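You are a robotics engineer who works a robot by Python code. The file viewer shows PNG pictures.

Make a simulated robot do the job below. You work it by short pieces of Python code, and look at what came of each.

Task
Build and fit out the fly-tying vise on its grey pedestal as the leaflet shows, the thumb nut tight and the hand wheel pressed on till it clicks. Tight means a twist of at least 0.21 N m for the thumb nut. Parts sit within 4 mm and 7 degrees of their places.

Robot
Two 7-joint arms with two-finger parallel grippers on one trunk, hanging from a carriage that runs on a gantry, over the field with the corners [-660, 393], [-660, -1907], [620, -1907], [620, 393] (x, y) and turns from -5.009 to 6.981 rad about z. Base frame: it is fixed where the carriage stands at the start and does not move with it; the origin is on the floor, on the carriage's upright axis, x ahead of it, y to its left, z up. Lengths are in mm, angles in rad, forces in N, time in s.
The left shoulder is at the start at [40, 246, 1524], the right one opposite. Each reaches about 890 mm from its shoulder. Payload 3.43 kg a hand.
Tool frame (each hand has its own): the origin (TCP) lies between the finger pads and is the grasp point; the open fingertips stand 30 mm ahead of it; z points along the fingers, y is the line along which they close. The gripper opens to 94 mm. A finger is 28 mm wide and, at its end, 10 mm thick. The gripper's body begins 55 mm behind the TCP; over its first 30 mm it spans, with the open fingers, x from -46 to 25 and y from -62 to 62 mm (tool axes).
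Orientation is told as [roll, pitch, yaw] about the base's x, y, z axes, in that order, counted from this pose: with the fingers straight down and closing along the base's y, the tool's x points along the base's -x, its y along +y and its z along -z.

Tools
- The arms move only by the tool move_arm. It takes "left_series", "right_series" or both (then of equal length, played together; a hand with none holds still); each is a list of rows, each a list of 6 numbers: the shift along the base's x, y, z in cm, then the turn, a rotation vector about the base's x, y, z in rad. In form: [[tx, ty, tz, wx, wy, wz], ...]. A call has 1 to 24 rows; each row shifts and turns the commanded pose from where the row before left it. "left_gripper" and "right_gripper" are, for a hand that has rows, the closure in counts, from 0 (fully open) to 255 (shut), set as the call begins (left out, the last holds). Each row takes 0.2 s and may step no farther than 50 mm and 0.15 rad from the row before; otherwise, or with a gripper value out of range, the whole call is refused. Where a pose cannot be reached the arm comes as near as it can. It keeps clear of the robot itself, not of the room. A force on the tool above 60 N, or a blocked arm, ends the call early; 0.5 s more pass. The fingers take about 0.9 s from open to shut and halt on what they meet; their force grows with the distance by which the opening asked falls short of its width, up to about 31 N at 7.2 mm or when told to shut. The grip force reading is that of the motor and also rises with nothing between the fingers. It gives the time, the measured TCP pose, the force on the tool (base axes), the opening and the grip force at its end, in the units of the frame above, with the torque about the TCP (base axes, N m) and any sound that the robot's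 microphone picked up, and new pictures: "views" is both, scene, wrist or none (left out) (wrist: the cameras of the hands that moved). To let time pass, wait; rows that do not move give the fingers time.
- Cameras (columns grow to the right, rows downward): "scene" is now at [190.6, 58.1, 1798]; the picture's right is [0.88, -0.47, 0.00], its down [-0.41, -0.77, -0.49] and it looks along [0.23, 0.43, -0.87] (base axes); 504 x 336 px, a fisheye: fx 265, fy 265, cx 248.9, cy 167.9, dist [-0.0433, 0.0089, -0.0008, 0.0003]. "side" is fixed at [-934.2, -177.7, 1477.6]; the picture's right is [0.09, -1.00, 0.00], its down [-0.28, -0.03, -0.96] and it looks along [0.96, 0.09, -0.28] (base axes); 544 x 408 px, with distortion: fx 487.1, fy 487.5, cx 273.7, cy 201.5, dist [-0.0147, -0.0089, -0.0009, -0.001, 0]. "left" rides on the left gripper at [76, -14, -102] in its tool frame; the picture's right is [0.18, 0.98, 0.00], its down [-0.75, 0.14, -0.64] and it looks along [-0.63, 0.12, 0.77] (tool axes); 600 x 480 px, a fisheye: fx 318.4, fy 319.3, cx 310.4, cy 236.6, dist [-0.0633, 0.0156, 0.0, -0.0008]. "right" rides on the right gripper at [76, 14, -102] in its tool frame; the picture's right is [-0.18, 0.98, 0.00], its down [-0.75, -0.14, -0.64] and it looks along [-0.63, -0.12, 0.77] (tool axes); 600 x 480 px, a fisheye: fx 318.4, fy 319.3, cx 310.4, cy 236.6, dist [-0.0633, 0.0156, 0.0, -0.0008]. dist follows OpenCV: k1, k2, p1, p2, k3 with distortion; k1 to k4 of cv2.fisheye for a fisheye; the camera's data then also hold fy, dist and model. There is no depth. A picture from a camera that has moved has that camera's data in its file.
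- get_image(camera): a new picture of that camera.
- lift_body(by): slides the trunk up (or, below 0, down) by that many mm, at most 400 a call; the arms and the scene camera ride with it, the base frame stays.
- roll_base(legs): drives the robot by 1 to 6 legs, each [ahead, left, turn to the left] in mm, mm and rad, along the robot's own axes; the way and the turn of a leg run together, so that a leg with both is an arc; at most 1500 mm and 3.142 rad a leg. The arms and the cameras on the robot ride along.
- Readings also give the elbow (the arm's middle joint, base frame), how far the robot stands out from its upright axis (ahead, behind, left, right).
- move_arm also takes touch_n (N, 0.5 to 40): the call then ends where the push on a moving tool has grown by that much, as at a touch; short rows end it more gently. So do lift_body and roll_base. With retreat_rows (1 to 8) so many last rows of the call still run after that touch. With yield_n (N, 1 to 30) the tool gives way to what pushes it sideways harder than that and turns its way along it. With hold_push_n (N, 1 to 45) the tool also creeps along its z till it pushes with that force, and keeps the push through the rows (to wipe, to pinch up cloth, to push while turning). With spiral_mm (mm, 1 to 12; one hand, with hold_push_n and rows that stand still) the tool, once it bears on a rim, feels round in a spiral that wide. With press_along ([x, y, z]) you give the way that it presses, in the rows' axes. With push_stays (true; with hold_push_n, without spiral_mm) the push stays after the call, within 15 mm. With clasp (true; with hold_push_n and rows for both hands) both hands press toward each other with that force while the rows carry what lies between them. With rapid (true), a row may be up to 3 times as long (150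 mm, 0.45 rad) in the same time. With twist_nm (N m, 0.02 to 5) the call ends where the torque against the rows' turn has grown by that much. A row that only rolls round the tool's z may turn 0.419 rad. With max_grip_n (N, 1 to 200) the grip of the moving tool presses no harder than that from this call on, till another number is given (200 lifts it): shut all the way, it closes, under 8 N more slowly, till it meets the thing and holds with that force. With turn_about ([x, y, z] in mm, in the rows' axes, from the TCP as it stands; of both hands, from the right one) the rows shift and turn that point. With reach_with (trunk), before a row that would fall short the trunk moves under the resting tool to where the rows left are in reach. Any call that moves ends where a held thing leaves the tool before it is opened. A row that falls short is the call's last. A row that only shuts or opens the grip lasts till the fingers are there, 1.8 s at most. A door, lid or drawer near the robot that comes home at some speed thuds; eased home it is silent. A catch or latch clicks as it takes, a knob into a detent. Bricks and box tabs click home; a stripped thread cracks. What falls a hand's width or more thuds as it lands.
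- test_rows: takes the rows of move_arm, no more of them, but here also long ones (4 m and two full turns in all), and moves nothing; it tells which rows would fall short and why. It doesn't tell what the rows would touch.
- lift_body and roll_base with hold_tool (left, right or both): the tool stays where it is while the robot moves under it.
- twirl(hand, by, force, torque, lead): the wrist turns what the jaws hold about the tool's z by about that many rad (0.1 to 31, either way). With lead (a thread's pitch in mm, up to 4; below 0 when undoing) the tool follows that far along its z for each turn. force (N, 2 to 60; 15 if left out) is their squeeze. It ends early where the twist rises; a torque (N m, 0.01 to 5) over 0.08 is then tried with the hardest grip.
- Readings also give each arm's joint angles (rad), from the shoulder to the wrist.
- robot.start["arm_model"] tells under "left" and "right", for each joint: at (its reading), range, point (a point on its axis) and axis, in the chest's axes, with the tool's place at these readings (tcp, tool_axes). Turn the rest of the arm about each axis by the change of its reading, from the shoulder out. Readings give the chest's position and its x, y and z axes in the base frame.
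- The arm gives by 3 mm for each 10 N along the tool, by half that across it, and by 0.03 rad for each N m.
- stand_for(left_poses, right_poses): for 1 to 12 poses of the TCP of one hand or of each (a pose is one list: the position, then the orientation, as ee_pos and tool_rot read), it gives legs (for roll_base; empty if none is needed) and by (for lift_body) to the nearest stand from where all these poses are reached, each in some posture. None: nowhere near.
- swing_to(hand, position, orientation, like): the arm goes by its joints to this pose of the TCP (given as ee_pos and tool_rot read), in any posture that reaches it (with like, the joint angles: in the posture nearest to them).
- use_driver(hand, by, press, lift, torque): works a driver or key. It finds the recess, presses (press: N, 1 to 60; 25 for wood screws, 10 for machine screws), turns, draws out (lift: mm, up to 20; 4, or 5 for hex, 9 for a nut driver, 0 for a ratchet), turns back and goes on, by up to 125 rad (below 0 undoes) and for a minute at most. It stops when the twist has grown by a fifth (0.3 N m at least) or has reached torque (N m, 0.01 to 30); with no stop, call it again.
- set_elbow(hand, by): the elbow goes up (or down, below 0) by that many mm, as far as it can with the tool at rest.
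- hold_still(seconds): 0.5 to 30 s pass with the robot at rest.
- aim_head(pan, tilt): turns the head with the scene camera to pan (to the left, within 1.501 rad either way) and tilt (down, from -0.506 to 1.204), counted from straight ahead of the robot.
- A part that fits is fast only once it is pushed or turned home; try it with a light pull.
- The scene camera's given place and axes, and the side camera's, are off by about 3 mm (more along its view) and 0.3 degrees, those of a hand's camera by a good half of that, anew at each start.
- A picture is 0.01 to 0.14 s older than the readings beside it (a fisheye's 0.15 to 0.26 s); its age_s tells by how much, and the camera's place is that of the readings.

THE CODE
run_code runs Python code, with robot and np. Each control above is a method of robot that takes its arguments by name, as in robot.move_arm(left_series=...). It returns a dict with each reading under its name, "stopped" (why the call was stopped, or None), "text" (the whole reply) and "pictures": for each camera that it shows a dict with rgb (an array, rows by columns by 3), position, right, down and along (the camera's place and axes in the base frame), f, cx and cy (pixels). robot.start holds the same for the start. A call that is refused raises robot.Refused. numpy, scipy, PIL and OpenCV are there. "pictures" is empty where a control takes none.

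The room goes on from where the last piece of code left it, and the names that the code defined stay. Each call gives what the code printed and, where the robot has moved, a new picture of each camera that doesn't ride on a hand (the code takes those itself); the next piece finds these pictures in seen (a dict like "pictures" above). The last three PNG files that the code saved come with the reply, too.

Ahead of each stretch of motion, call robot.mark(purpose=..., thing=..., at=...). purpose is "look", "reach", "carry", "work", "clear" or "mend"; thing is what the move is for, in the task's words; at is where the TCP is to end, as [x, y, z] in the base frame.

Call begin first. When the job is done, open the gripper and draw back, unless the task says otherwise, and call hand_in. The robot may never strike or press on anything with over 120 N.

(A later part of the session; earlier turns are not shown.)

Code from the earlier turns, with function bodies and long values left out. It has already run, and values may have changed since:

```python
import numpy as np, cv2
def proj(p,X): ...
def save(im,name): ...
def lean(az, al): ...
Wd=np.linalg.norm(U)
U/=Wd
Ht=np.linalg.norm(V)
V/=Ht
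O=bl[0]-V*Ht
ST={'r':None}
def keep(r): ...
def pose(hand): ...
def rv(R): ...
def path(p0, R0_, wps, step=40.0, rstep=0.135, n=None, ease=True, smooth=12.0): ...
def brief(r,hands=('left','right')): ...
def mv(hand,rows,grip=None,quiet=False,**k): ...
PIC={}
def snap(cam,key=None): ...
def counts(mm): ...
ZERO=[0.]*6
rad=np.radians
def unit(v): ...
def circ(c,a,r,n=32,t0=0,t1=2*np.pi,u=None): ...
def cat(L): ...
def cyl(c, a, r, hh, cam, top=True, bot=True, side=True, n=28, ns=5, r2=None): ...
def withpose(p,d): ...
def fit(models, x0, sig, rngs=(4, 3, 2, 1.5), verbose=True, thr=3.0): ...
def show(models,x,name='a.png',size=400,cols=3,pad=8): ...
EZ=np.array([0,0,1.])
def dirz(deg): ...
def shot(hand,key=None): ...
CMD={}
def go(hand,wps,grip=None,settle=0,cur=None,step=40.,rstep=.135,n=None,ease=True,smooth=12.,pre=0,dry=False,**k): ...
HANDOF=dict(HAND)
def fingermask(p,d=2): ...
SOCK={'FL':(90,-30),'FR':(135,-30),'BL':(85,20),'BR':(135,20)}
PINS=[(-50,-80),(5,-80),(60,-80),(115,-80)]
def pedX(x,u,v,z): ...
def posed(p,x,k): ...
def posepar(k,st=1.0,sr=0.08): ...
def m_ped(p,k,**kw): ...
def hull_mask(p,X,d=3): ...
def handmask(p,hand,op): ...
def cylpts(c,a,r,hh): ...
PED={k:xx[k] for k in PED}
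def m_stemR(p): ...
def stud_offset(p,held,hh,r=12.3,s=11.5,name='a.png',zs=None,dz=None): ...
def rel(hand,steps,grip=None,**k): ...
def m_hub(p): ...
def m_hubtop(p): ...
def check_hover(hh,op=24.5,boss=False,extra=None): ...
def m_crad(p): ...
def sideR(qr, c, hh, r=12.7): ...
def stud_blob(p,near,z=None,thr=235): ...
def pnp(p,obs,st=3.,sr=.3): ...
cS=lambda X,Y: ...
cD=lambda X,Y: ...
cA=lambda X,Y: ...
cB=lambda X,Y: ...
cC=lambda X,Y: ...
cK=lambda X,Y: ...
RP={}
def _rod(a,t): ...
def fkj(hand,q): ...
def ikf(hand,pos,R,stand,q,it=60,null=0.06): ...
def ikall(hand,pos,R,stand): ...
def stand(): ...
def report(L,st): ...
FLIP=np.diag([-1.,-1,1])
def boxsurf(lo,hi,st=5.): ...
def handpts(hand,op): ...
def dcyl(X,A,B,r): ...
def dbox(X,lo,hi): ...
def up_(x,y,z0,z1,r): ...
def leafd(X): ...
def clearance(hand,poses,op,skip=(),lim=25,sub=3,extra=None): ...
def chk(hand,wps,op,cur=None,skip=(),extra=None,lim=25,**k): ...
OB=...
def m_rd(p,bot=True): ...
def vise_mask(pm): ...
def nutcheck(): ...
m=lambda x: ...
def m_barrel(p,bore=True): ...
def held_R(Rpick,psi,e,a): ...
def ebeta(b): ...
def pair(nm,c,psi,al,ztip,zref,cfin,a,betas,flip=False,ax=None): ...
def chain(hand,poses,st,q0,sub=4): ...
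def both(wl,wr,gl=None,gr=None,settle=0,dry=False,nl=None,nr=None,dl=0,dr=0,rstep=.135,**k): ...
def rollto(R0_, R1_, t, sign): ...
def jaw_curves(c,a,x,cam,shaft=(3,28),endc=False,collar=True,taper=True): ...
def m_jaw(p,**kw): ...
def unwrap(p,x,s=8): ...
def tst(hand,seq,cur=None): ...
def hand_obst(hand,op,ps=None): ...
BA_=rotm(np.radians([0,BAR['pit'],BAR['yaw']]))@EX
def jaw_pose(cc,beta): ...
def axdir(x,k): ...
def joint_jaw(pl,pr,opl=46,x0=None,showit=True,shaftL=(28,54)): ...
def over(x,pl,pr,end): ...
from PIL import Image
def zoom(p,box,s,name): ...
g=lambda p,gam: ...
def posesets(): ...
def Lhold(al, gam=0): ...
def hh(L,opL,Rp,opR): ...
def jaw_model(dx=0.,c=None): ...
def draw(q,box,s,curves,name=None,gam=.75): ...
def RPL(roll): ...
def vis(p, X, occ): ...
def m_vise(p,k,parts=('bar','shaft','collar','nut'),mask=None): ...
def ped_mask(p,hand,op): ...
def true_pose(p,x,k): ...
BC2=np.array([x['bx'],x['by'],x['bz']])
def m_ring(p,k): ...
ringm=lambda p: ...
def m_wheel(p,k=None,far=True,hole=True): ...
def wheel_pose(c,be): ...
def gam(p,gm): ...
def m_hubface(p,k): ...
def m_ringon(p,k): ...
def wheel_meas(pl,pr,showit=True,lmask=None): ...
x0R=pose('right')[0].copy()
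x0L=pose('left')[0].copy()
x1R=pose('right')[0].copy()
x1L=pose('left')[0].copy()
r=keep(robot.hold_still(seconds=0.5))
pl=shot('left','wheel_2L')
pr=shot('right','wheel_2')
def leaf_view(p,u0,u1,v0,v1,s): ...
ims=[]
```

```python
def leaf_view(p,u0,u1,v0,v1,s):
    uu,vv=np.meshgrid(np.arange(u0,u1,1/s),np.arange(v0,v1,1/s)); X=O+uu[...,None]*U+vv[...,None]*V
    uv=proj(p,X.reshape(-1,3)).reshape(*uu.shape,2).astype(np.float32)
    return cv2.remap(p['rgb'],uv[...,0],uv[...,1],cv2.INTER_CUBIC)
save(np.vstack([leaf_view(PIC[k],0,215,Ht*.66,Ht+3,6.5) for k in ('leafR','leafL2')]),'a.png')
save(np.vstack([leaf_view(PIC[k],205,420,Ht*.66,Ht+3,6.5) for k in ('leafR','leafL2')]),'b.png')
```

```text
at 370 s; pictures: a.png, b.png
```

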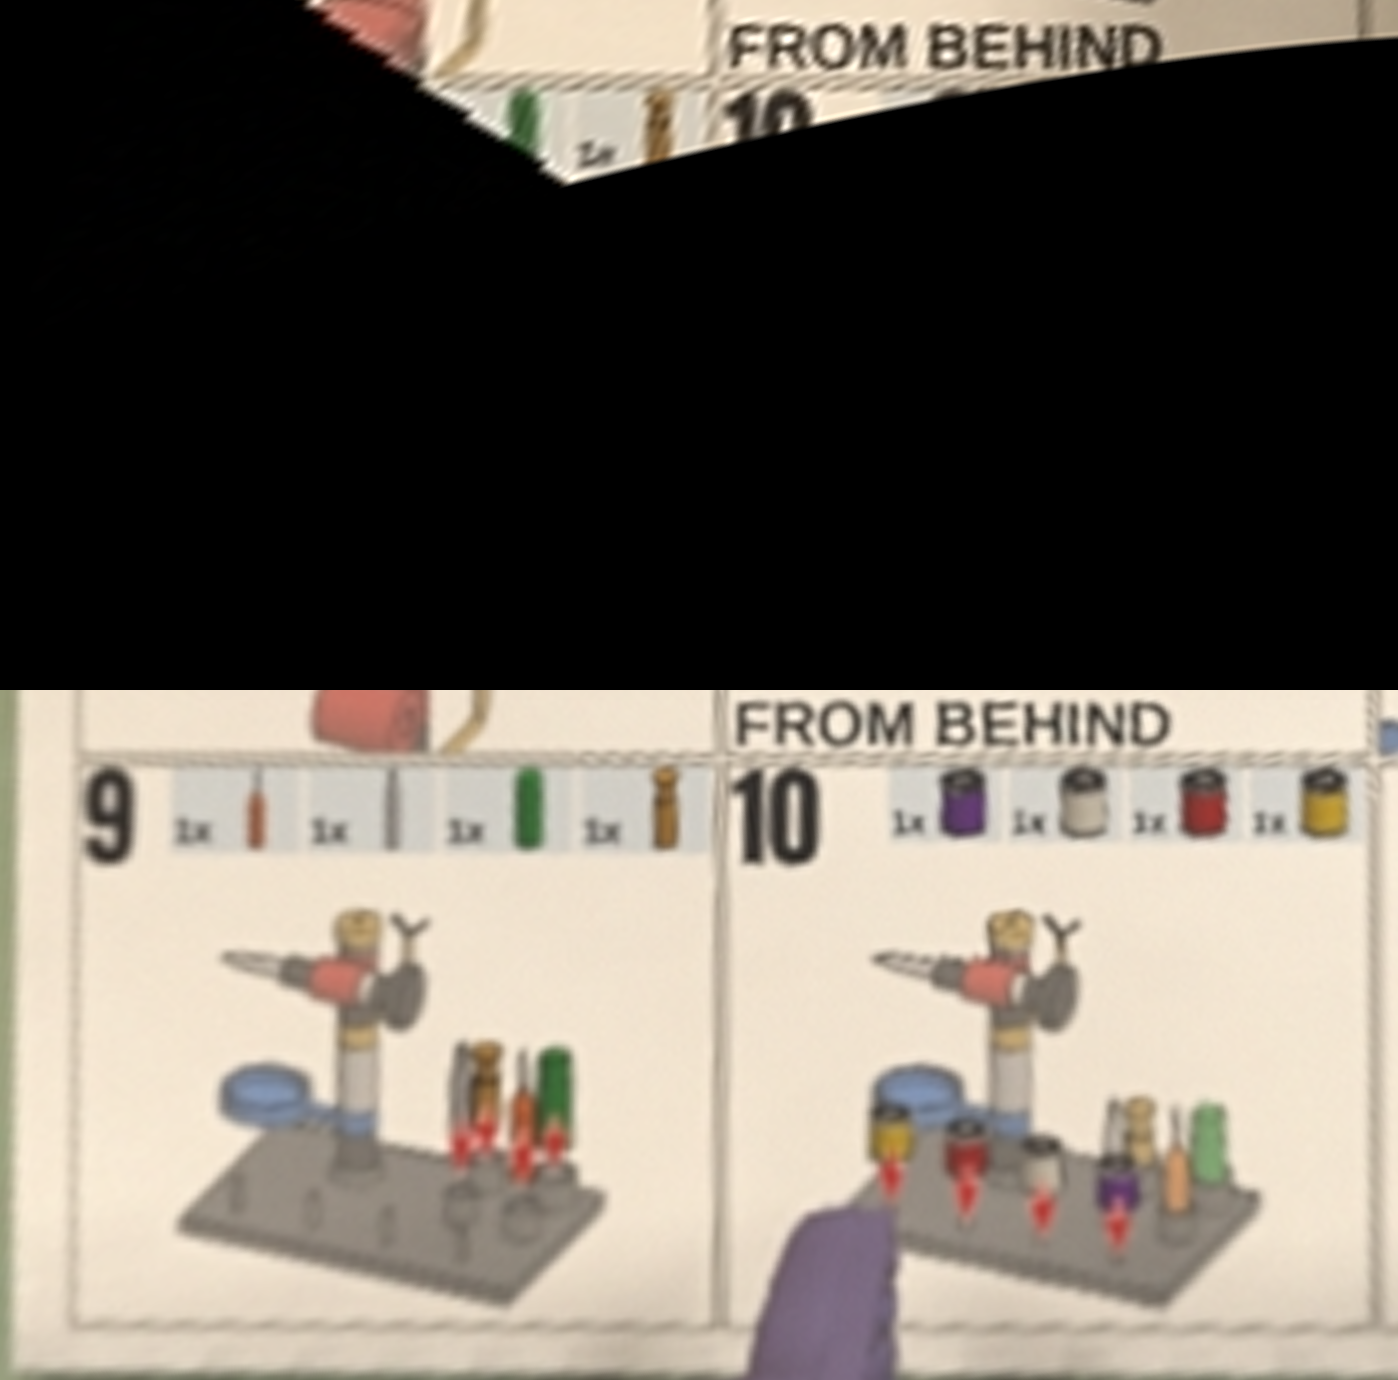

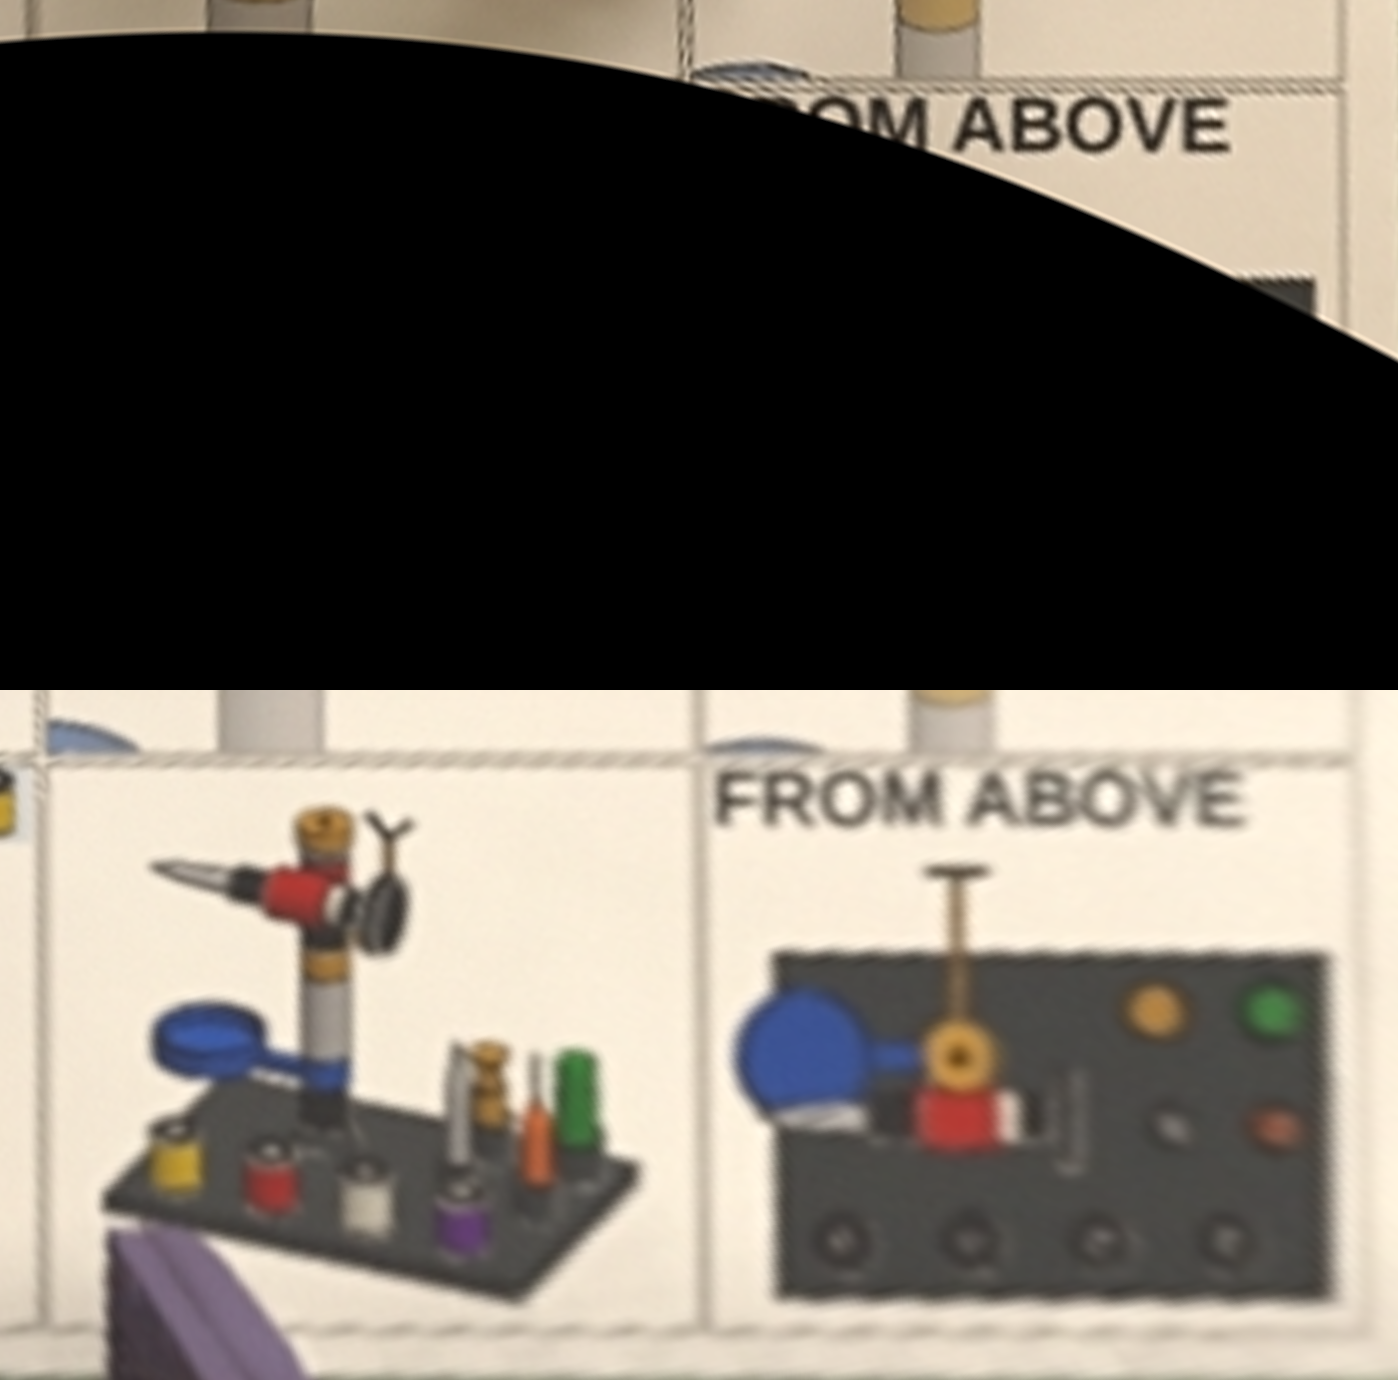

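```python
print(RP)
ITEMS=dict(brass=((853.4,202.8),890),green=((1117.4,550),895),steel=((1074,401),905),orange=((961,401),905),yellow=((1091.9,253.6),868),red=((858.3,258.3),868),white=((1039.7,215.2),868),purple=((1204.2,348.2),868))
def sock(k): return pedX(PED,SOCK[k][0]+PED.get(k+'u',0),SOCK[k][1]+PED.get(k+'v',0),PED['zk'])
DEST=dict(brass=(sock('BL')[:2],903),green=(sock('BR')[:2],908),steel=(sock('FL')[:2],912),orange=(sock('FR')[:2],912))
for k,(u,v) in zip(('yellow','red','white','purple'),PINS): DEST[k]=(pedX(PED,u,v,0)[:2],881)
print(DEST, PED)
def GP(c,zc,az,al,flip=False,dz=20.):
    # the part's axis passes through the pad point dz ahead of the TCP, at height zc
    R=lean(rad(az),rad(al)); 
    if flip: R=R@FLIP
    return np.array([c[0],c[1],zc])-R[:,2]*dz,R
sN=[-0.3,0.75,-0.6,1.1,0.55,0.35,-2.15]; sP=[-0.07,0.04,1.2,0.95,-1.07,-0.09,2.6]; sF=[0,0.3,-0.4,1.3,0.2,-0.3,0.5]
def mg_(ps,s,sd):
    q,e,mg,Ps=ikf('right',*ps,s,sd,it=50); return '%.2f'%mg if e<2 else ' X  '
s=[615,-20,1525,1.574]
for nm,D_ in (('pick',ITEMS),('place',DEST)):
    for k,(c,zc) in D_.items():
        print(nm,'%-7s'%k,'top45 az60/90/120/150',[mg_(GP(c,zc,az,45),s,sN) for az in (60,90,120,150)],'flip20 az60/90/120',[mg_(GP(c,zc,az,20,True),s,sF) for az in (60,90,120)])
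```

```text
{'jawtip': array([909.57, 401.48, 981.96]), 'collartop': array([909.46, 402.54, 933.07]), 'collarbot': array([911.8 , 402.96, 909.  ]), 'wheel': array([944.61, 317.58, 875.68]), 'red': array([858.31, 258.31, 881.62]), 'yellow': array([1091.9 ,  253.57,  881.84]), 'white': array([1039.69,  215.16,  879.38]), 'purple': array([1204.22,  348.16,  879.73]), 'green': array([1117.39,  549.99,  915.2 ]), 'brass': array([853.44, 202.81, 907.93]), 'steel': array([1074.64,  401.94,  946.97]), 'orangetop': array([959.39, 400.68, 923.34]), 'rack0': array([913.72, 402.67, 872.34]), 'rack2': array([1019.42,  401.05,  878.86]), 'rack4': array([1126.85,  398.36,  881.32])}
{'brass': (array([725.46, 352.28]), 903), 'green': (array([775.64, 352.34]), 908), 'steel': (array([730.53, 302.29]), 912), 'orange': (array([775.7 , 302.27]), 912), 'yellow': (array([590.39, 252.2 ]), 881), 'red': (array([645.39, 252.31]), 881), 'white': (array([700.39, 252.41]), 881), 'purple': (array([755.39, 252.52]), 881)} {'sx': np.float64(640.2349154297774), 'sy': np.float64(332.29667460301397), 'a': np.float64(9.406996838688206), 'syaw': np.float64(0.11043502640059598), 'zs': 1026.8, 'zb': np.float64(871.3366338188783), 'zp': np.float64(861.5163359727309), 'rb': np.float64(14.651352123039647), 'rb2': np.float64(17.553174766809086), 'zt': 1047.8, 'rs': np.float64(1.9904242705849662), 'u0': np.float64(-79.76652702241728), 'u1': np.float64(159.65443623420825), 'v0': np.float64(-104.7223306383351), 'v1': np.float64(44.65208862413946), 'zk': np.float64(882.6929152435606), 'FLr': np.float64(9.779127529847687), 'FLi': np.float64(6.576277428227551), 'FRr': np.float64(11.268450593069524), 'FRi': np.float64(7.989209170914808), 'BLr': np.float64(12.646785797596642), 'BLi': np.float64(9.693055081169499), 'BRr':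 np.float64(15.309584870333474), 'BRi': np.float64(12.025397759557611), 'FLu': np.float64(0.24050349813065927), 'FLv': np.float64(-0.18047016582794828), 'FRu': np.float64(0.4020232317374753), 'FRv': np.float64(-0.2834316155398883), 'BLu': np.float64(0.26367316798782875), 'BLv': np.float64(-0.17948921601249743), 'BRu': np.float64(0.4482196278881307), 'BRv': np.float64(-0.2176894504767913)}
pick brass   top45 az60/90/120/150 ['0.34', '0.54', '0.53', '0.40'] flip20 az60/90/120 ['0.63', '0.59', '0.60']
pick green   top45 az60/90/120/150 ['0.91', '0.80', ' X  ', ' X  '] flip20 az60/90/120 ['0.68', '0.48', '0.25']
pick steel   top45 az60/90/120/150 ['0.98', '1.00', '0.80', '0.64'] flip20 az60/90/120 ['0.87', '0.77', '0.71']
pick orange  top45 az60/90/120/150 ['0.80', '0.87', '0.75', '0.57'] flip20 az60/90/120 ['0.76', '0.87', '0.73']
pick yellow  top45 az60/90/120/150 ['0.69', '0.76', '0.80', '0.61'] flip20 az60/90/120 ['0.59', '0.61', '0.76']
pick red     top45 az60/90/120/150 ['0.39', '0.63', '0.60', '0.47'] flip20 az60/90/120 ['0.75', '0.73', '0.75']
pick white   top45 az60/90/120/150 ['0.65', '0.72', '0.76', '0.53'] flip20 az60/90/120 ['0.48', '0.52', '0.67']
pick purple  top45 az60/90/120/150 ['0.91', '1.00', '0.56', ' X  '] flip20 az60/90/120 ['0.90', '0.83', '0.76']
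place brass   top45 az60/90/120/150 ['0.17', '0.61', '0.62', '0.55'] flip20 az60/90/120 ['0.65', '0.71', '0.82']
place green   top45 az60/90/120/150 ['0.22', '0.63', '0.63', '0.54'] flip20 az60/90/120 ['0.70', '0.78', '0.80']
place steel   top45 az60/90/120/150 ['0.16', '0.46', '0.55', '0.50'] flip20 az60/90/120 ['0.60', '0.72', '0.70']
place orange  top45 az60/90/120/150 ['0.21', '0.52', '0.56', '0.49'] flip20 az60/90/120 ['0.70', '0.67', '0.68']
place yellow  top45 az60/90/120/150 ['0.09', '0.29', '0.55', '0.53'] flip20 az60/90/120 ['0.46', '0.55', '0.65']
place red     top45 az60/90/120/150 ['0.14', '0.33', '0.52', '0.50'] flip20 az60/90/120 ['0.40', '0.65', '0.77']
place white   top45 az60/90/120/150 ['0.19', '0.40', '0.51', '0.47'] flip20 az60/90/120 ['0.44', '0.76', '0.75']
place purple  top45 az60/90/120/150 ['0.24', '0.48', '0.52', '0.46'] flip20 az60/90/120 ['0.59', '0.73', '0.71']
at 370 s; pictures: none, as the robot has not moved
```

```python
OB['wheelon']=lambda X:np.minimum(dcyl(X,BC2+BA_*25,BC2+BA_*39,9.8),dcyl(X,BC2+BA_*38.5,BC2+BA_*52.5,21.3))
OB.pop('lefthand',None)
t0_,R0r=pose('right'); CMD['right']=(t0_,R0r); tl0,Rl0=pose('left'); CMD['left']=(tl0,Rl0)
RB=lean(rad(130),rad(45))
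wr=[(t0_+[12,-52,7],R0r,22),(np.array([705,215,1040.]),rollto(R0r,RB,.15,-1)),(np.array([730,205,1050.]),rollto(R0r,RB,.42,-1))]
LP=(np.array([250,300,1115.]),lean(0,rad(10)))
wl=[(tl0-Rl0[:,2]*45,Rl0,22),(np.array([500,305,1110.]),Rl0),LP]
chk('right',wr,54,lim=30); chk('left',wl,34,lim=30)
PL=[CMD['left']]+path(*CMD['left'],wl); PR=[CMD['right']]+path(*CMD['right'],wr); print(len(PL),len(PR),np.linalg.norm(rv(rollto(R0r,RB,.2,-1)@R0r.T))*5)
print([float(hh(PL[min(i,len(PL)-1)],34,PR[min(i,len(PR)-1)],54)[0][0]) for i in range(0,8)])
both(wl,wr,dry=True,dl=3,dr=3)
```

```text
clearance {'stack': (16.6, 'finger', 0.0), 'stem': (23.2, 'finger', 0.0), 'head': (13.1, 'finger', 0.0), 'tnut': (11.3, 'finger', 0.0), 'jaws': (21.0, 'finger', 0.0), 'ringon': (14.8, 'finger', 0.0), 'wheelon': (4.5, 'finger', 0.0)}
clearance {'stack': (12.8, 'finger', 0.0), 'stem': (18.4, 'finger', 0.0), 'head': (5.7, 'finger', 0.0), 'tnut': (12.1, 'finger', 0.0), 'jaws': (7.2, 'finger', 0.0)}
13 22 5.351524811343008
[22.8, 34.2, 53.2, 73.4, 89.7, 113.1, 142.2, 177.3]
24 every row is in reach
at 370 s; pictures: scene, side
```

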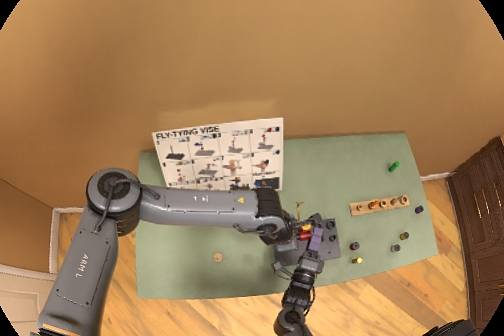

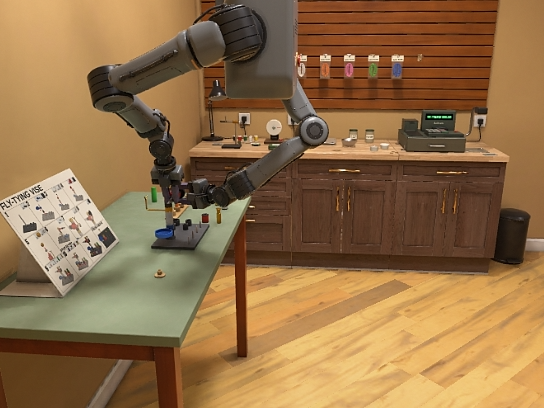

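```python
wr[-1]=(np.array([730,205,1050.]),rollto(R0r,RB,.385,-1)); RROLL=(R0r,RB)
robot.mark(purpose='clear',thing='hand wheel',at=[730,205,1050])
r=both(wl,wr,gl=counts(34),gr=counts(54),dl=4,dr=4)
ps=snap('scene','scene5'); zoom(ps,(260,190,380,280),9,'c.png')
pr=shot('right','wheel_free'); Image.fromarray(g(pr,.8)['rgb']).resize((1200,960),Image.LANCZOS).save('r.png')
```

```text
t=375.7 stopped=None
 left pos [249.3, 301.5, 1115.3] rot [0.001, 0.177, -3.142] F [-0.4, -0.4, -0.6] T [0.02, 0.03, 0.02] open 33.8 grip 0.1 q [1.548, 0.916, -2.108, 2.208, -0.946, -0.264, -1.977]
 right pos [728.5, 202.8, 1051.7] rot [-0.704, -0.983, 2.264] F [0.0, 0.1, -0.1] T [0.02, 0.02, 0.0] open 54.3 grip 0.0 q [-0.923, 0.588, -0.515, 2.101, 0.817, -0.017, -0.086] 
 chest [454.4, -23.4, 1524.3] left joints allow a turn about the tool's z of: [1.047, -5.061] right joints allow a turn about the tool's z of: [3.316, -2.967]
left read-cmd [-0.7  1.5  0.3] [-0.06 -0.14 -0.03]
right read-cmd [-1.5 -2.2  1.7] [ 0.25  0.03 -0.04]
at 376 s; pictures: scene, side, c.png, r.png
```

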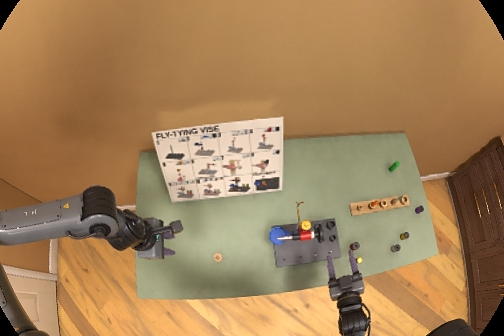

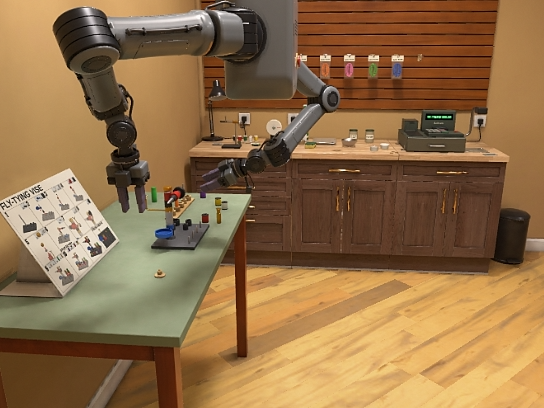

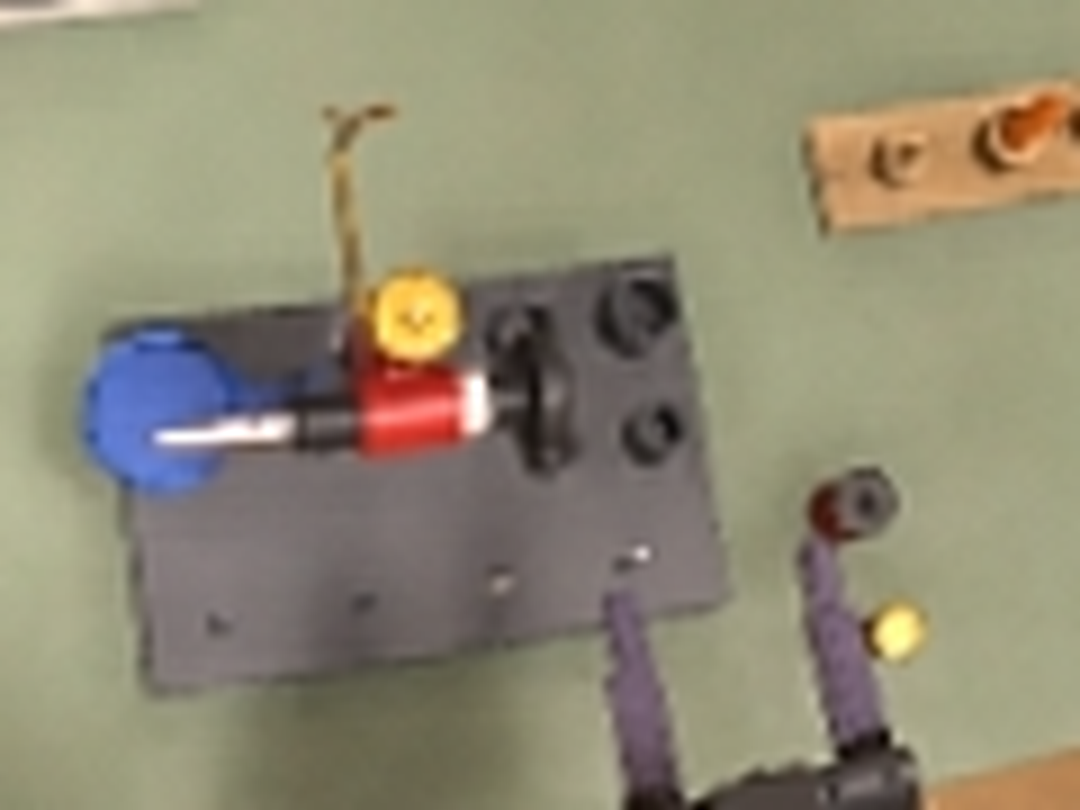

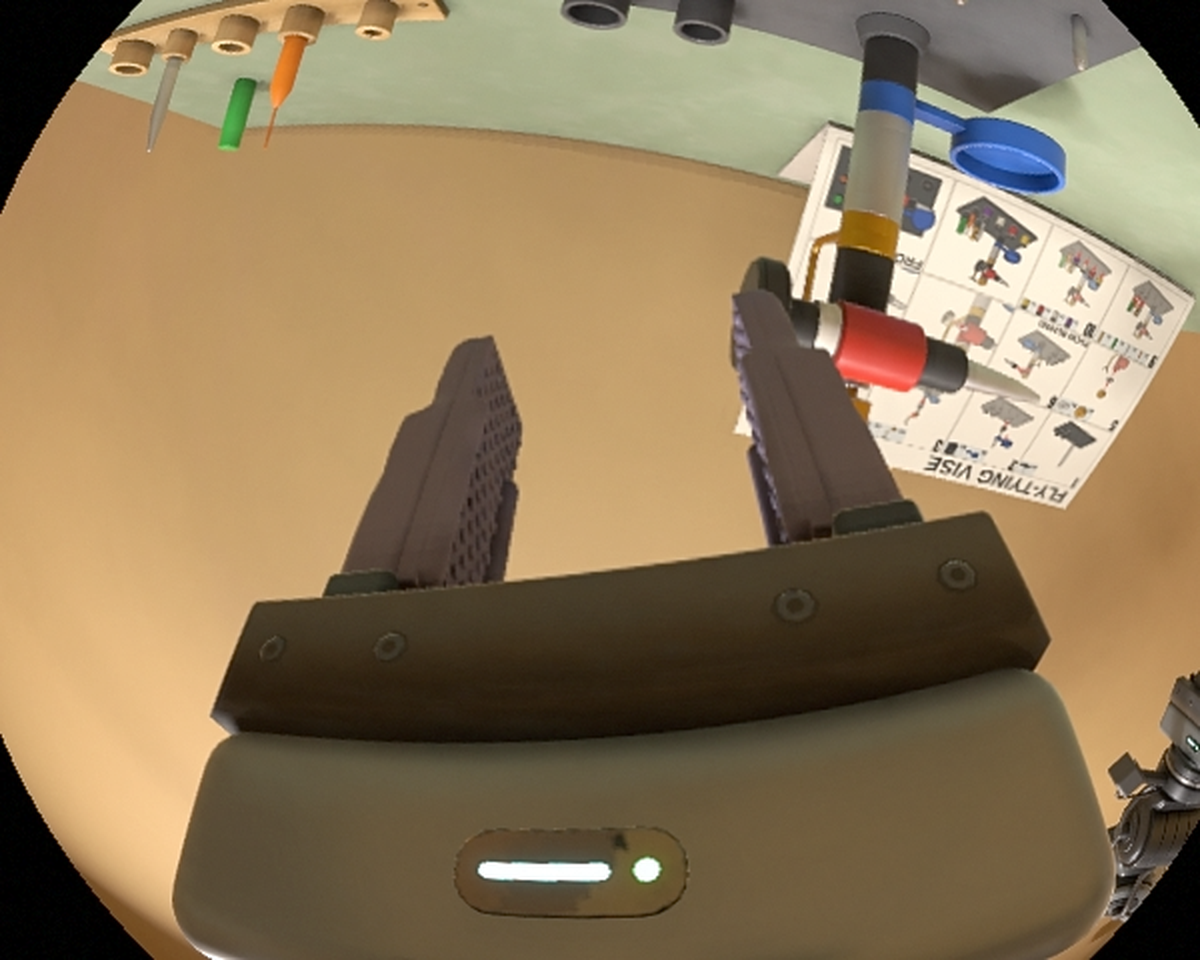

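```python
b=ST['r']['robot x, y, heading']; hd=b[2]; d=np.array([610,-30])-np.array(b[:2])
leg=[float(d@[np.cos(hd),np.sin(hd)]),float(d@[-np.sin(hd),np.cos(hd)]),0.0]; print(leg)
robot.mark(purpose='reach',thing='brass tool',at=[886,196,1051])
r=keep(robot.roll_base(legs=[leg])); brief(r); print(r['robot x, y, heading'])
CMD['left']=pose('left'); CMD['right']=pose('right')
OB['lefthand']=hand_obst('left',34)
def GP(c,zcor,az,al=45,fw=0.):
    # lowest finger corner at height zcor, fw mm beyond the part's axis
    R=lean(rad(az),rad(al)); return np.array([c[0],c[1],zcor])+dirz(az)*fw-R@np.array([-14,0,30.]),R
ZT=848.8
tB,RB=GP((853.4,202.8),ZT+27,130); t0_,R0r=CMD['right']
preB=tB-RB[:,2]*42
wr=[(np.array([895,185,1030.]),rollto(R0r,RB,.4,-1)),(np.array([890,175,985.]),rollto(R0r,RB,.8,-1)),(preB,RB)]
print(np.linalg.norm(rv(rollto(R0r,RB,.2,-1)@R0r.T))*5)
chk('right',wr+[(tB,RB)],36,lim=30,rstep=.145); rows=go('right',wr,dry=True,rstep=.145); print(len(rows))
tP,RPp=GP(DEST['brass'][0],861.5+27,135)
print(tst('right',wr+[(tB,RB),(tB+[0,0,45],RB),(tP+[0,0,30],RPp),(tP,RPp)]))
```

```text
[-9.104533533571887, -157.47164020589886, 0.0]
t=377.4 stopped=None
 left pos [405.5, 293.9, 1116.3] rot [0.001, 0.177, -3.14] F [0.2, -0.1, -0.6] T [0.0, 0.0, -0.01] open 33.8 grip 0.1 q [1.548, 0.916, -2.108, 2.208, -0.946, -0.264, -1.977]
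 right pos [886.3, 194.7, 1051.4] rot [-0.702, -0.984, 2.261] F [-0.5, -0.7, -0.2] T [-0.02, 0.0, 0.01] open 54.3 grip 0.1 q [-0.925, 0.588, -0.513, 2.101, 0.817, -0.017, -0.082] 
 chest [612.7, -30.1, 1525.2]
[609.8, -28.5, 1.579]
3.2986439205867173
clearance {'brass': (9.0, 'finger', 25.0), 'red': (16.9, 'finger', 25.0), 'table': (27.0, 'finger', 25.0)}
right 24 rows: every row is in reach
24
every row is in reach
at 377 s; pictures: scene, side
```

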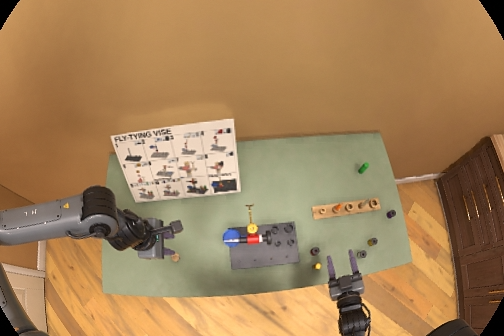

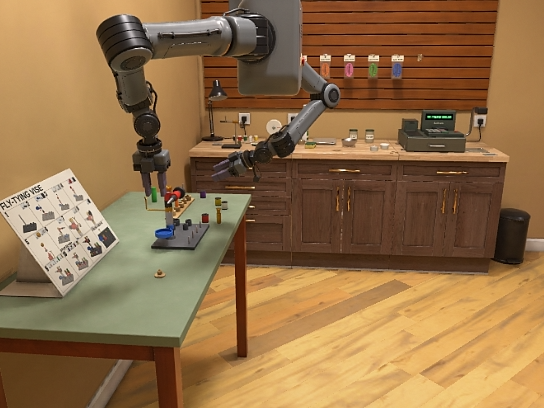

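```python
robot.mark(purpose='reach',thing='brass tool',at=[float(a) for a in tB.round(1)])
r=go('right',wr,grip=counts(38),rstep=.145); r=keep(robot.hold_still(seconds=0.5))
pr=shot('right','brass_pre'); Image.fromarray(g(pr,.8)['rgb']).resize((1200,960),Image.LANCZOS).save('r.png')
def gallery(c,rad_,maxd,name='a.png',size=250,cols=6,vmax=290,keys=None):
    ims=[]; c=np.array(c,float)
    for k in (keys or PIC):
        p=PIC[k]
        if k in HANDOF:
            d=c-p['position']
            if d@p['along']<=0: continue
            uv=proj(p,c[None])[0]
            if 10<uv[0]<590 and 5<uv[1]<vmax and np.linalg.norm(d)<maxd:
                hw=int(rad_*318/np.linalg.norm(d))+2; im=Image.fromarray(p['rgb']).crop((int(uv[0])-hw,int(uv[1])-hw,int(uv[0])+hw,int(uv[1])+hw)).resize((size,size),Image.BICUBIC)
                im=(255*(np.array(im)/255.)**.7).astype(np.uint8); cv2.putText(im,'%s %d'%(k,np.linalg.norm(d)),(3,15),0,.5,(255,255,0),1); ims.append(im)
    while len(ims)%cols: ims.append(ims[0]*0)
    save(np.vstack([np.hstack(ims[i:i+cols]) for i in range(0,len(ims),cols)]),name)
gallery((853.4,202.8,880),40,480,size=300,cols=5)
```

```text
t=382.6 stopped=None
 right pos [880.6, 171.3, 937.0] rot [0.002, 0.782, -0.871] F [-0.7, -0.2, -1.1] T [0.0, 0.05, -0.02] open 38.4 grip 0.0 q [-0.482, 1.091, -0.887, 1.848, 0.291, -0.038, -2.625] 
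 chest [613.0, -30.1, 1525.2] right joints allow a turn about the tool's z of: [6.283, -0.349]
 read-cmd [ 0.84 -0.08  0.39] [-0.1  -0.19  0.01]
at 383 s; pictures: scene, side, r.png, a.png
```

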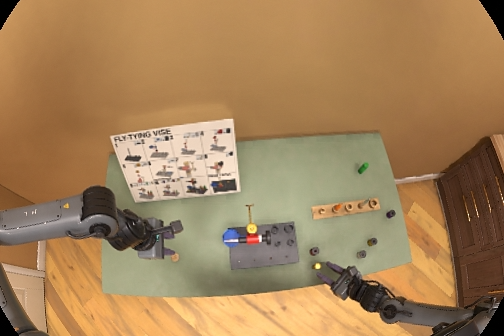

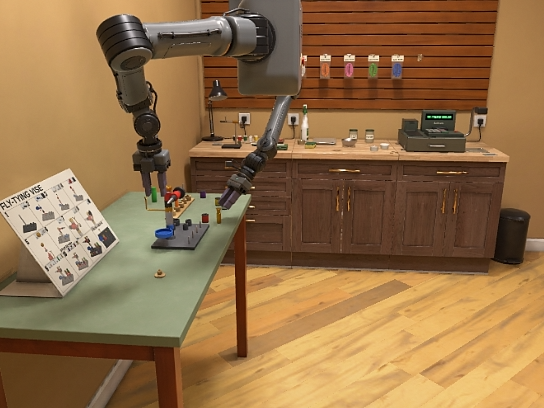

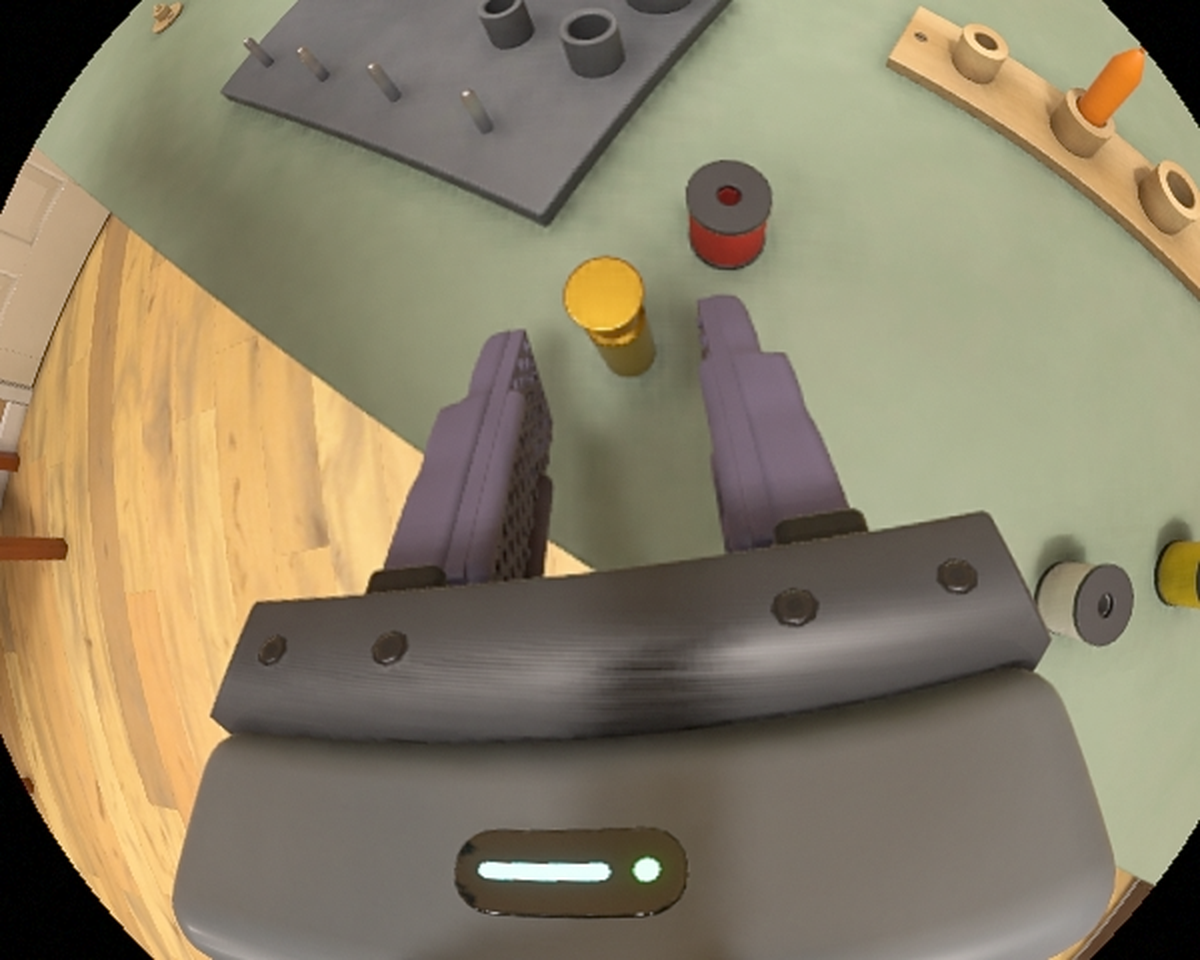

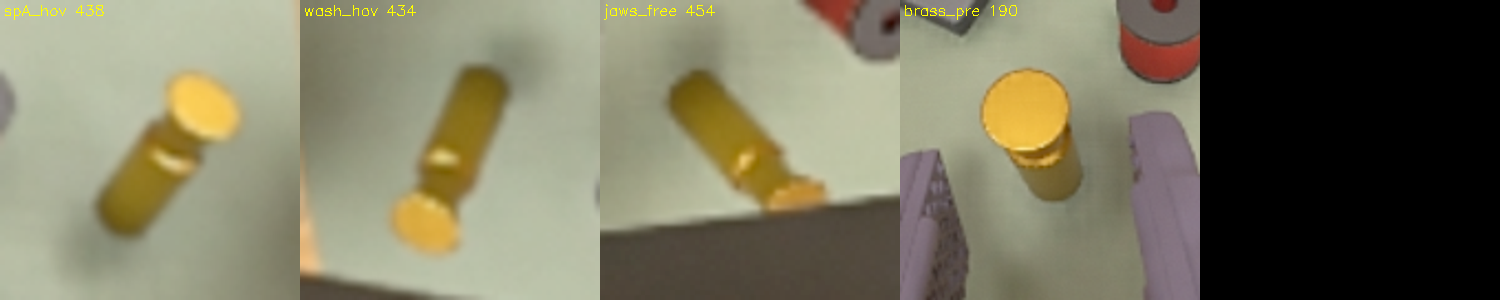

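```python
def pin_curves(x,cam,pins):
    L=[]
    for i in pins:
        c=pedX(x,PINS[i][0]+x.get('p%du'%i,0),PINS[i][1]+x.get('p%dv'%i,0),x['zq']); L.append(cyl(c,EZ,x['rq'],x['zq']-x['zp']-1,cam,top=False,bot=False,ns=5))
    return cat(L)
def m_pins(p,k,pins):
    def f(x): return (posed(p,x,k),*pin_curves(x,p['position'],pins))
    return f
def full_mask(p,op,extra=()):
    pm=ped_mask(p,'right',op); pm=hull_mask(pm,cylpts(BC2+BA_*52.5,BA_,21.5,14)); pm=hull_mask(pm,cylpts(BC2+BA_*40,BA_,11,24))
    for X in extra: pm=hull_mask(pm,X)
    return pm
PED.update(zq=882.,rq=2.5)
a,b=posepar('E',1.5,.1); pm=full_mask(pr,38)
ms=[m_ped(pm,'E',boss=False,stem=None),m_pins(pm,'E',(0,1,2,3))]
x=fit(ms,{**PED,**a},{**b,'rq':.3},rngs=(4,3,2,1.5)); qr=true_pose(pr,x,'E'); print(qr['t'],CMD['right'][0])
def m_brass(p):
    def f(x):
        cam=p['position']; c=np.array([x['x'],x['y'],x['z0']]); a=unit([x['ta']/57.3,x['tb']/57.3,1])
        return (p,*cat([circ(c+a*x['H'],a,x['rf'],28),cyl(c+a*25,a,x['r'],25,cam,top=False,ns=6,n=24)]))
    return f
def m_spool(p,bot=True):
    def f(x):
        cam=p['position']; c=np.array([x['x'],x['y'],x['z0']]); a=unit([x['ta']/57.3,x['tb']/57.3,1])
        L=[circ(c+a*x['H'],a,x['rf'],32),circ(c+a*x['H'],a,x['ri'],12)]
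        if bot: L.append(cyl(c+a*20,a,x['rf'],20,cam,top=False,side=False,n=24))
        return (p,*cat(L))
    return f
m1=m_brass(qr); BR=fit([m1],dict(x=853.4,y=202.8,z0=ZT,ta=0,tb=0,H=59.,rf=10.,r=8.5),dict(x=2,y=2,H=2,rf=1,r=.7),rngs=(4,3,2,1.5))
m2=m_spool(qr); SP=fit([m2],dict(x=858.3,y=258.3,z0=ZT,ta=0,tb=0,H=32.,rf=13.,ri=3.7),dict(x=2,y=2,H=2,rf=1,ri=.7),rngs=(4,3,2,1.5))
save(np.hstack([show(ms[:1],x,None,size=500),show([m1],BR,None,size=500),show([m2],SP,None,size=500)]),'a.png')
```

```text
rq=2.97(0.07) Ex=1.26(0.23) Ey=0.60(0.36) Ez=-2.97(0.39) Ea=-0.06(0.09) Eb=0.08(0.06) Ec=0.04(0.05) | n=170 med=0.15
[881.13 171.91 933.21] [879.76 171.38 936.61]
x=852.01(0.14) y=202.36(0.11) H=56.71(0.45) rf=9.97(0.05) r=8.93(0.10) | n=52 med=0.12
x=858.67(0.09) y=257.66(0.16) H=31.30(0.34) rf=13.74(0.07) ri=3.99(0.10) | n=56 med=0.15
at 383 s; pictures: a.png
```

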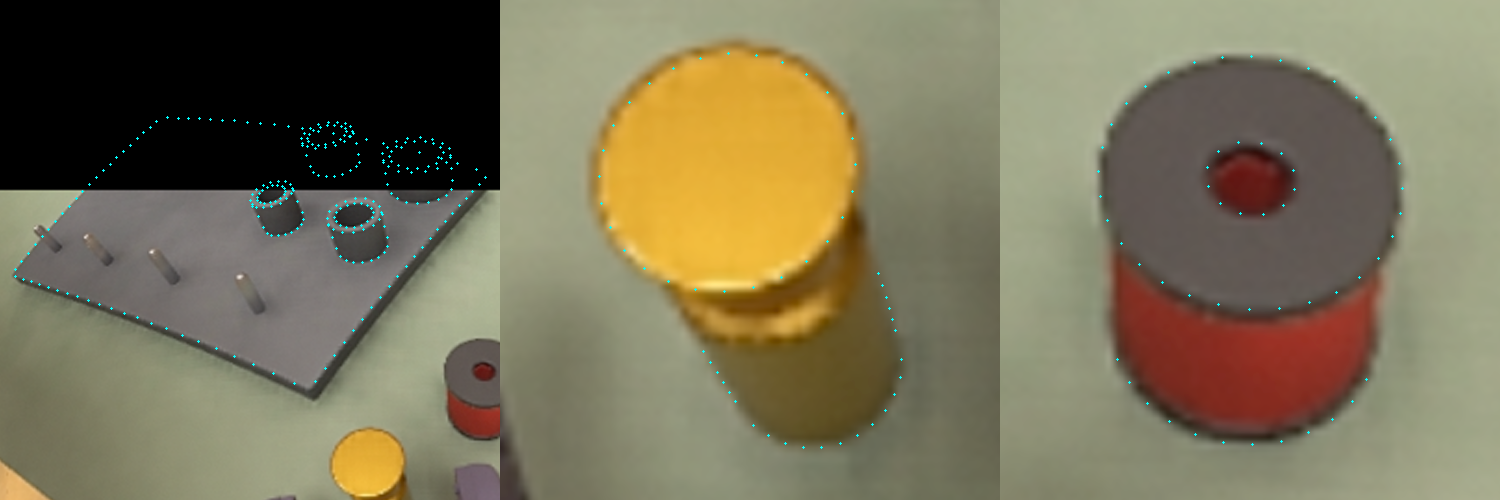

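```python
tg,Rg=GP((BR['x'],BR['y']),ZT+29,130); d=tg-qr['t']; print(d)
OFF=qr['t']-CMD['right'][0]
r=go('right',[(CMD['right'][0]+d,Rg,16)],settle=2)
pr=shot('right','brass_at'); q=withpose(pr,np.r_[x['Ex'],x['Ey'],x['Ez'],0,0,0]); q['t']=pr['t']+[x['Ex'],x['Ey'],x['Ez']]
def relto(q,c):  # part's axis relative to the finger corner: lateral, forward
    cor=q['t']+q['R']@np.array([-14,0,30.]); fw=unit(q['R'][:,2]*[1,1,0]); d=np.array([c[0],c[1],cor[2]])-cor
    return round(float(d@q['R'][:,1]),2),round(float(d@fw),2),round(float(cor[2]),1)
m1=m_brass(fingermask(q,1)); B2=fit([m1],BR,dict(x=2,y=2),rngs=(4,3,2,1.5)); print(relto(q,(B2['x'],B2['y'])))
save(np.hstack([show([m1],B2,None,size=500),cv2.resize(pr['rgb'][100:300,210:410],(500,500),interpolation=cv2.INTER_CUBIC)]),'a.png')
```

```text
[-21.85  21.79 -24.3 ]
t=384.3 stopped=None
 right pos [858.8, 193.1, 912.0] rot [0.0, 0.781, -0.874] F [0.5, 0.0, -1.0] T [0.01, -0.04, 0.0] open 38.4 grip 0.1 q [-0.398, 0.986, -0.899, 1.766, 0.225, -0.061, -2.648] 
 chest [613.1, -30.1, 1525.2] right joints allow a turn about the tool's z of: [6.283, -0.349]
 read-cmd [ 0.89 -0.07 -0.32] [-0.19 -0.16 -0.08]
x=853.88(0.05) y=202.60(0.05) | n=48 med=0.20
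(0.85, -0.0, 877.9)
at 384 s; pictures: scene, side, a.png
```

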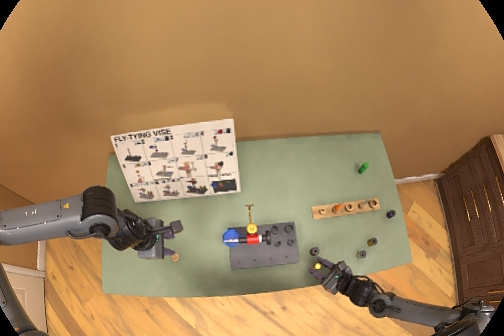

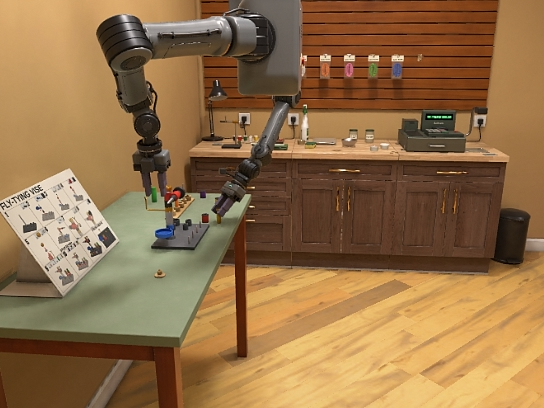

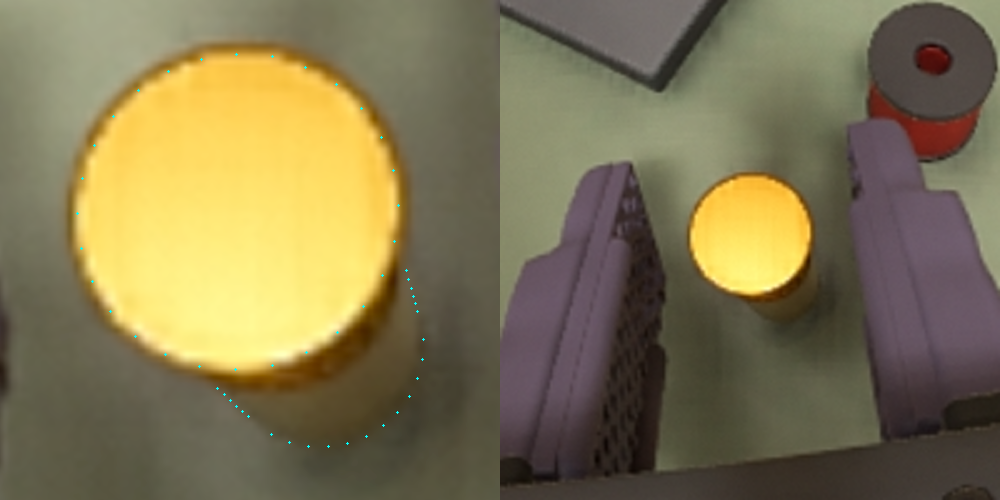

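```python
EOFF=np.array([x['Ex'],x['Ey'],x['Ez']])
def shifted(p,e):
    q=withpose(p,np.r_[e,0,0,0]); q['t']=p['t']+e; return q
def close_centred(lat):
    v=CMD['right'][1][:,1]*lat; c0=CMD['right']
    r=mv('right',[[float(a) for a in v/10]+[0.,0.,0.],ZERO,ZERO,ZERO,ZERO],255); CMD['right']=(c0[0]+v,c0[1]); return r
r=close_centred(0.8)
pr=shot('right','brass_in'); q=fingermask(shifted(pr,EOFF),1)
m1=m_brass(q); B2=fit([m1],B2,dict(x=2,y=2,ta=1.5,tb=1.5),rngs=(4,3,2,1.5)); print(relto(q,(B2['x'],B2['y'])))
save(np.hstack([show([m1],B2,None,size=500),cv2.resize(pr['rgb'][100:300,210:410],(500,500),interpolation=cv2.INTER_CUBIC)]),'a.png')
```

```text
t=385.9 stopped=None
 right pos [858.5, 194.0, 912.9] rot [0.0, 0.781, -0.874] F [0.6, -0.1, 0.0] T [0.03, 0.02, -0.02] open 18.9 grip 31.1 q [-0.394, 0.986, -0.897, 1.766, 0.222, -0.061, -2.646] 
 chest [613.0, -30.1, 1525.2] right joints allow a turn about the tool's z of: [6.283, -0.349]
x=853.39(0.45) y=202.22(0.19) ta=0.31(0.47) tb=0.03(0.20) | n=34 med=0.14
(-0.37, -0.39, 877.9)
at 386 s; pictures: scene, side, a.png
```

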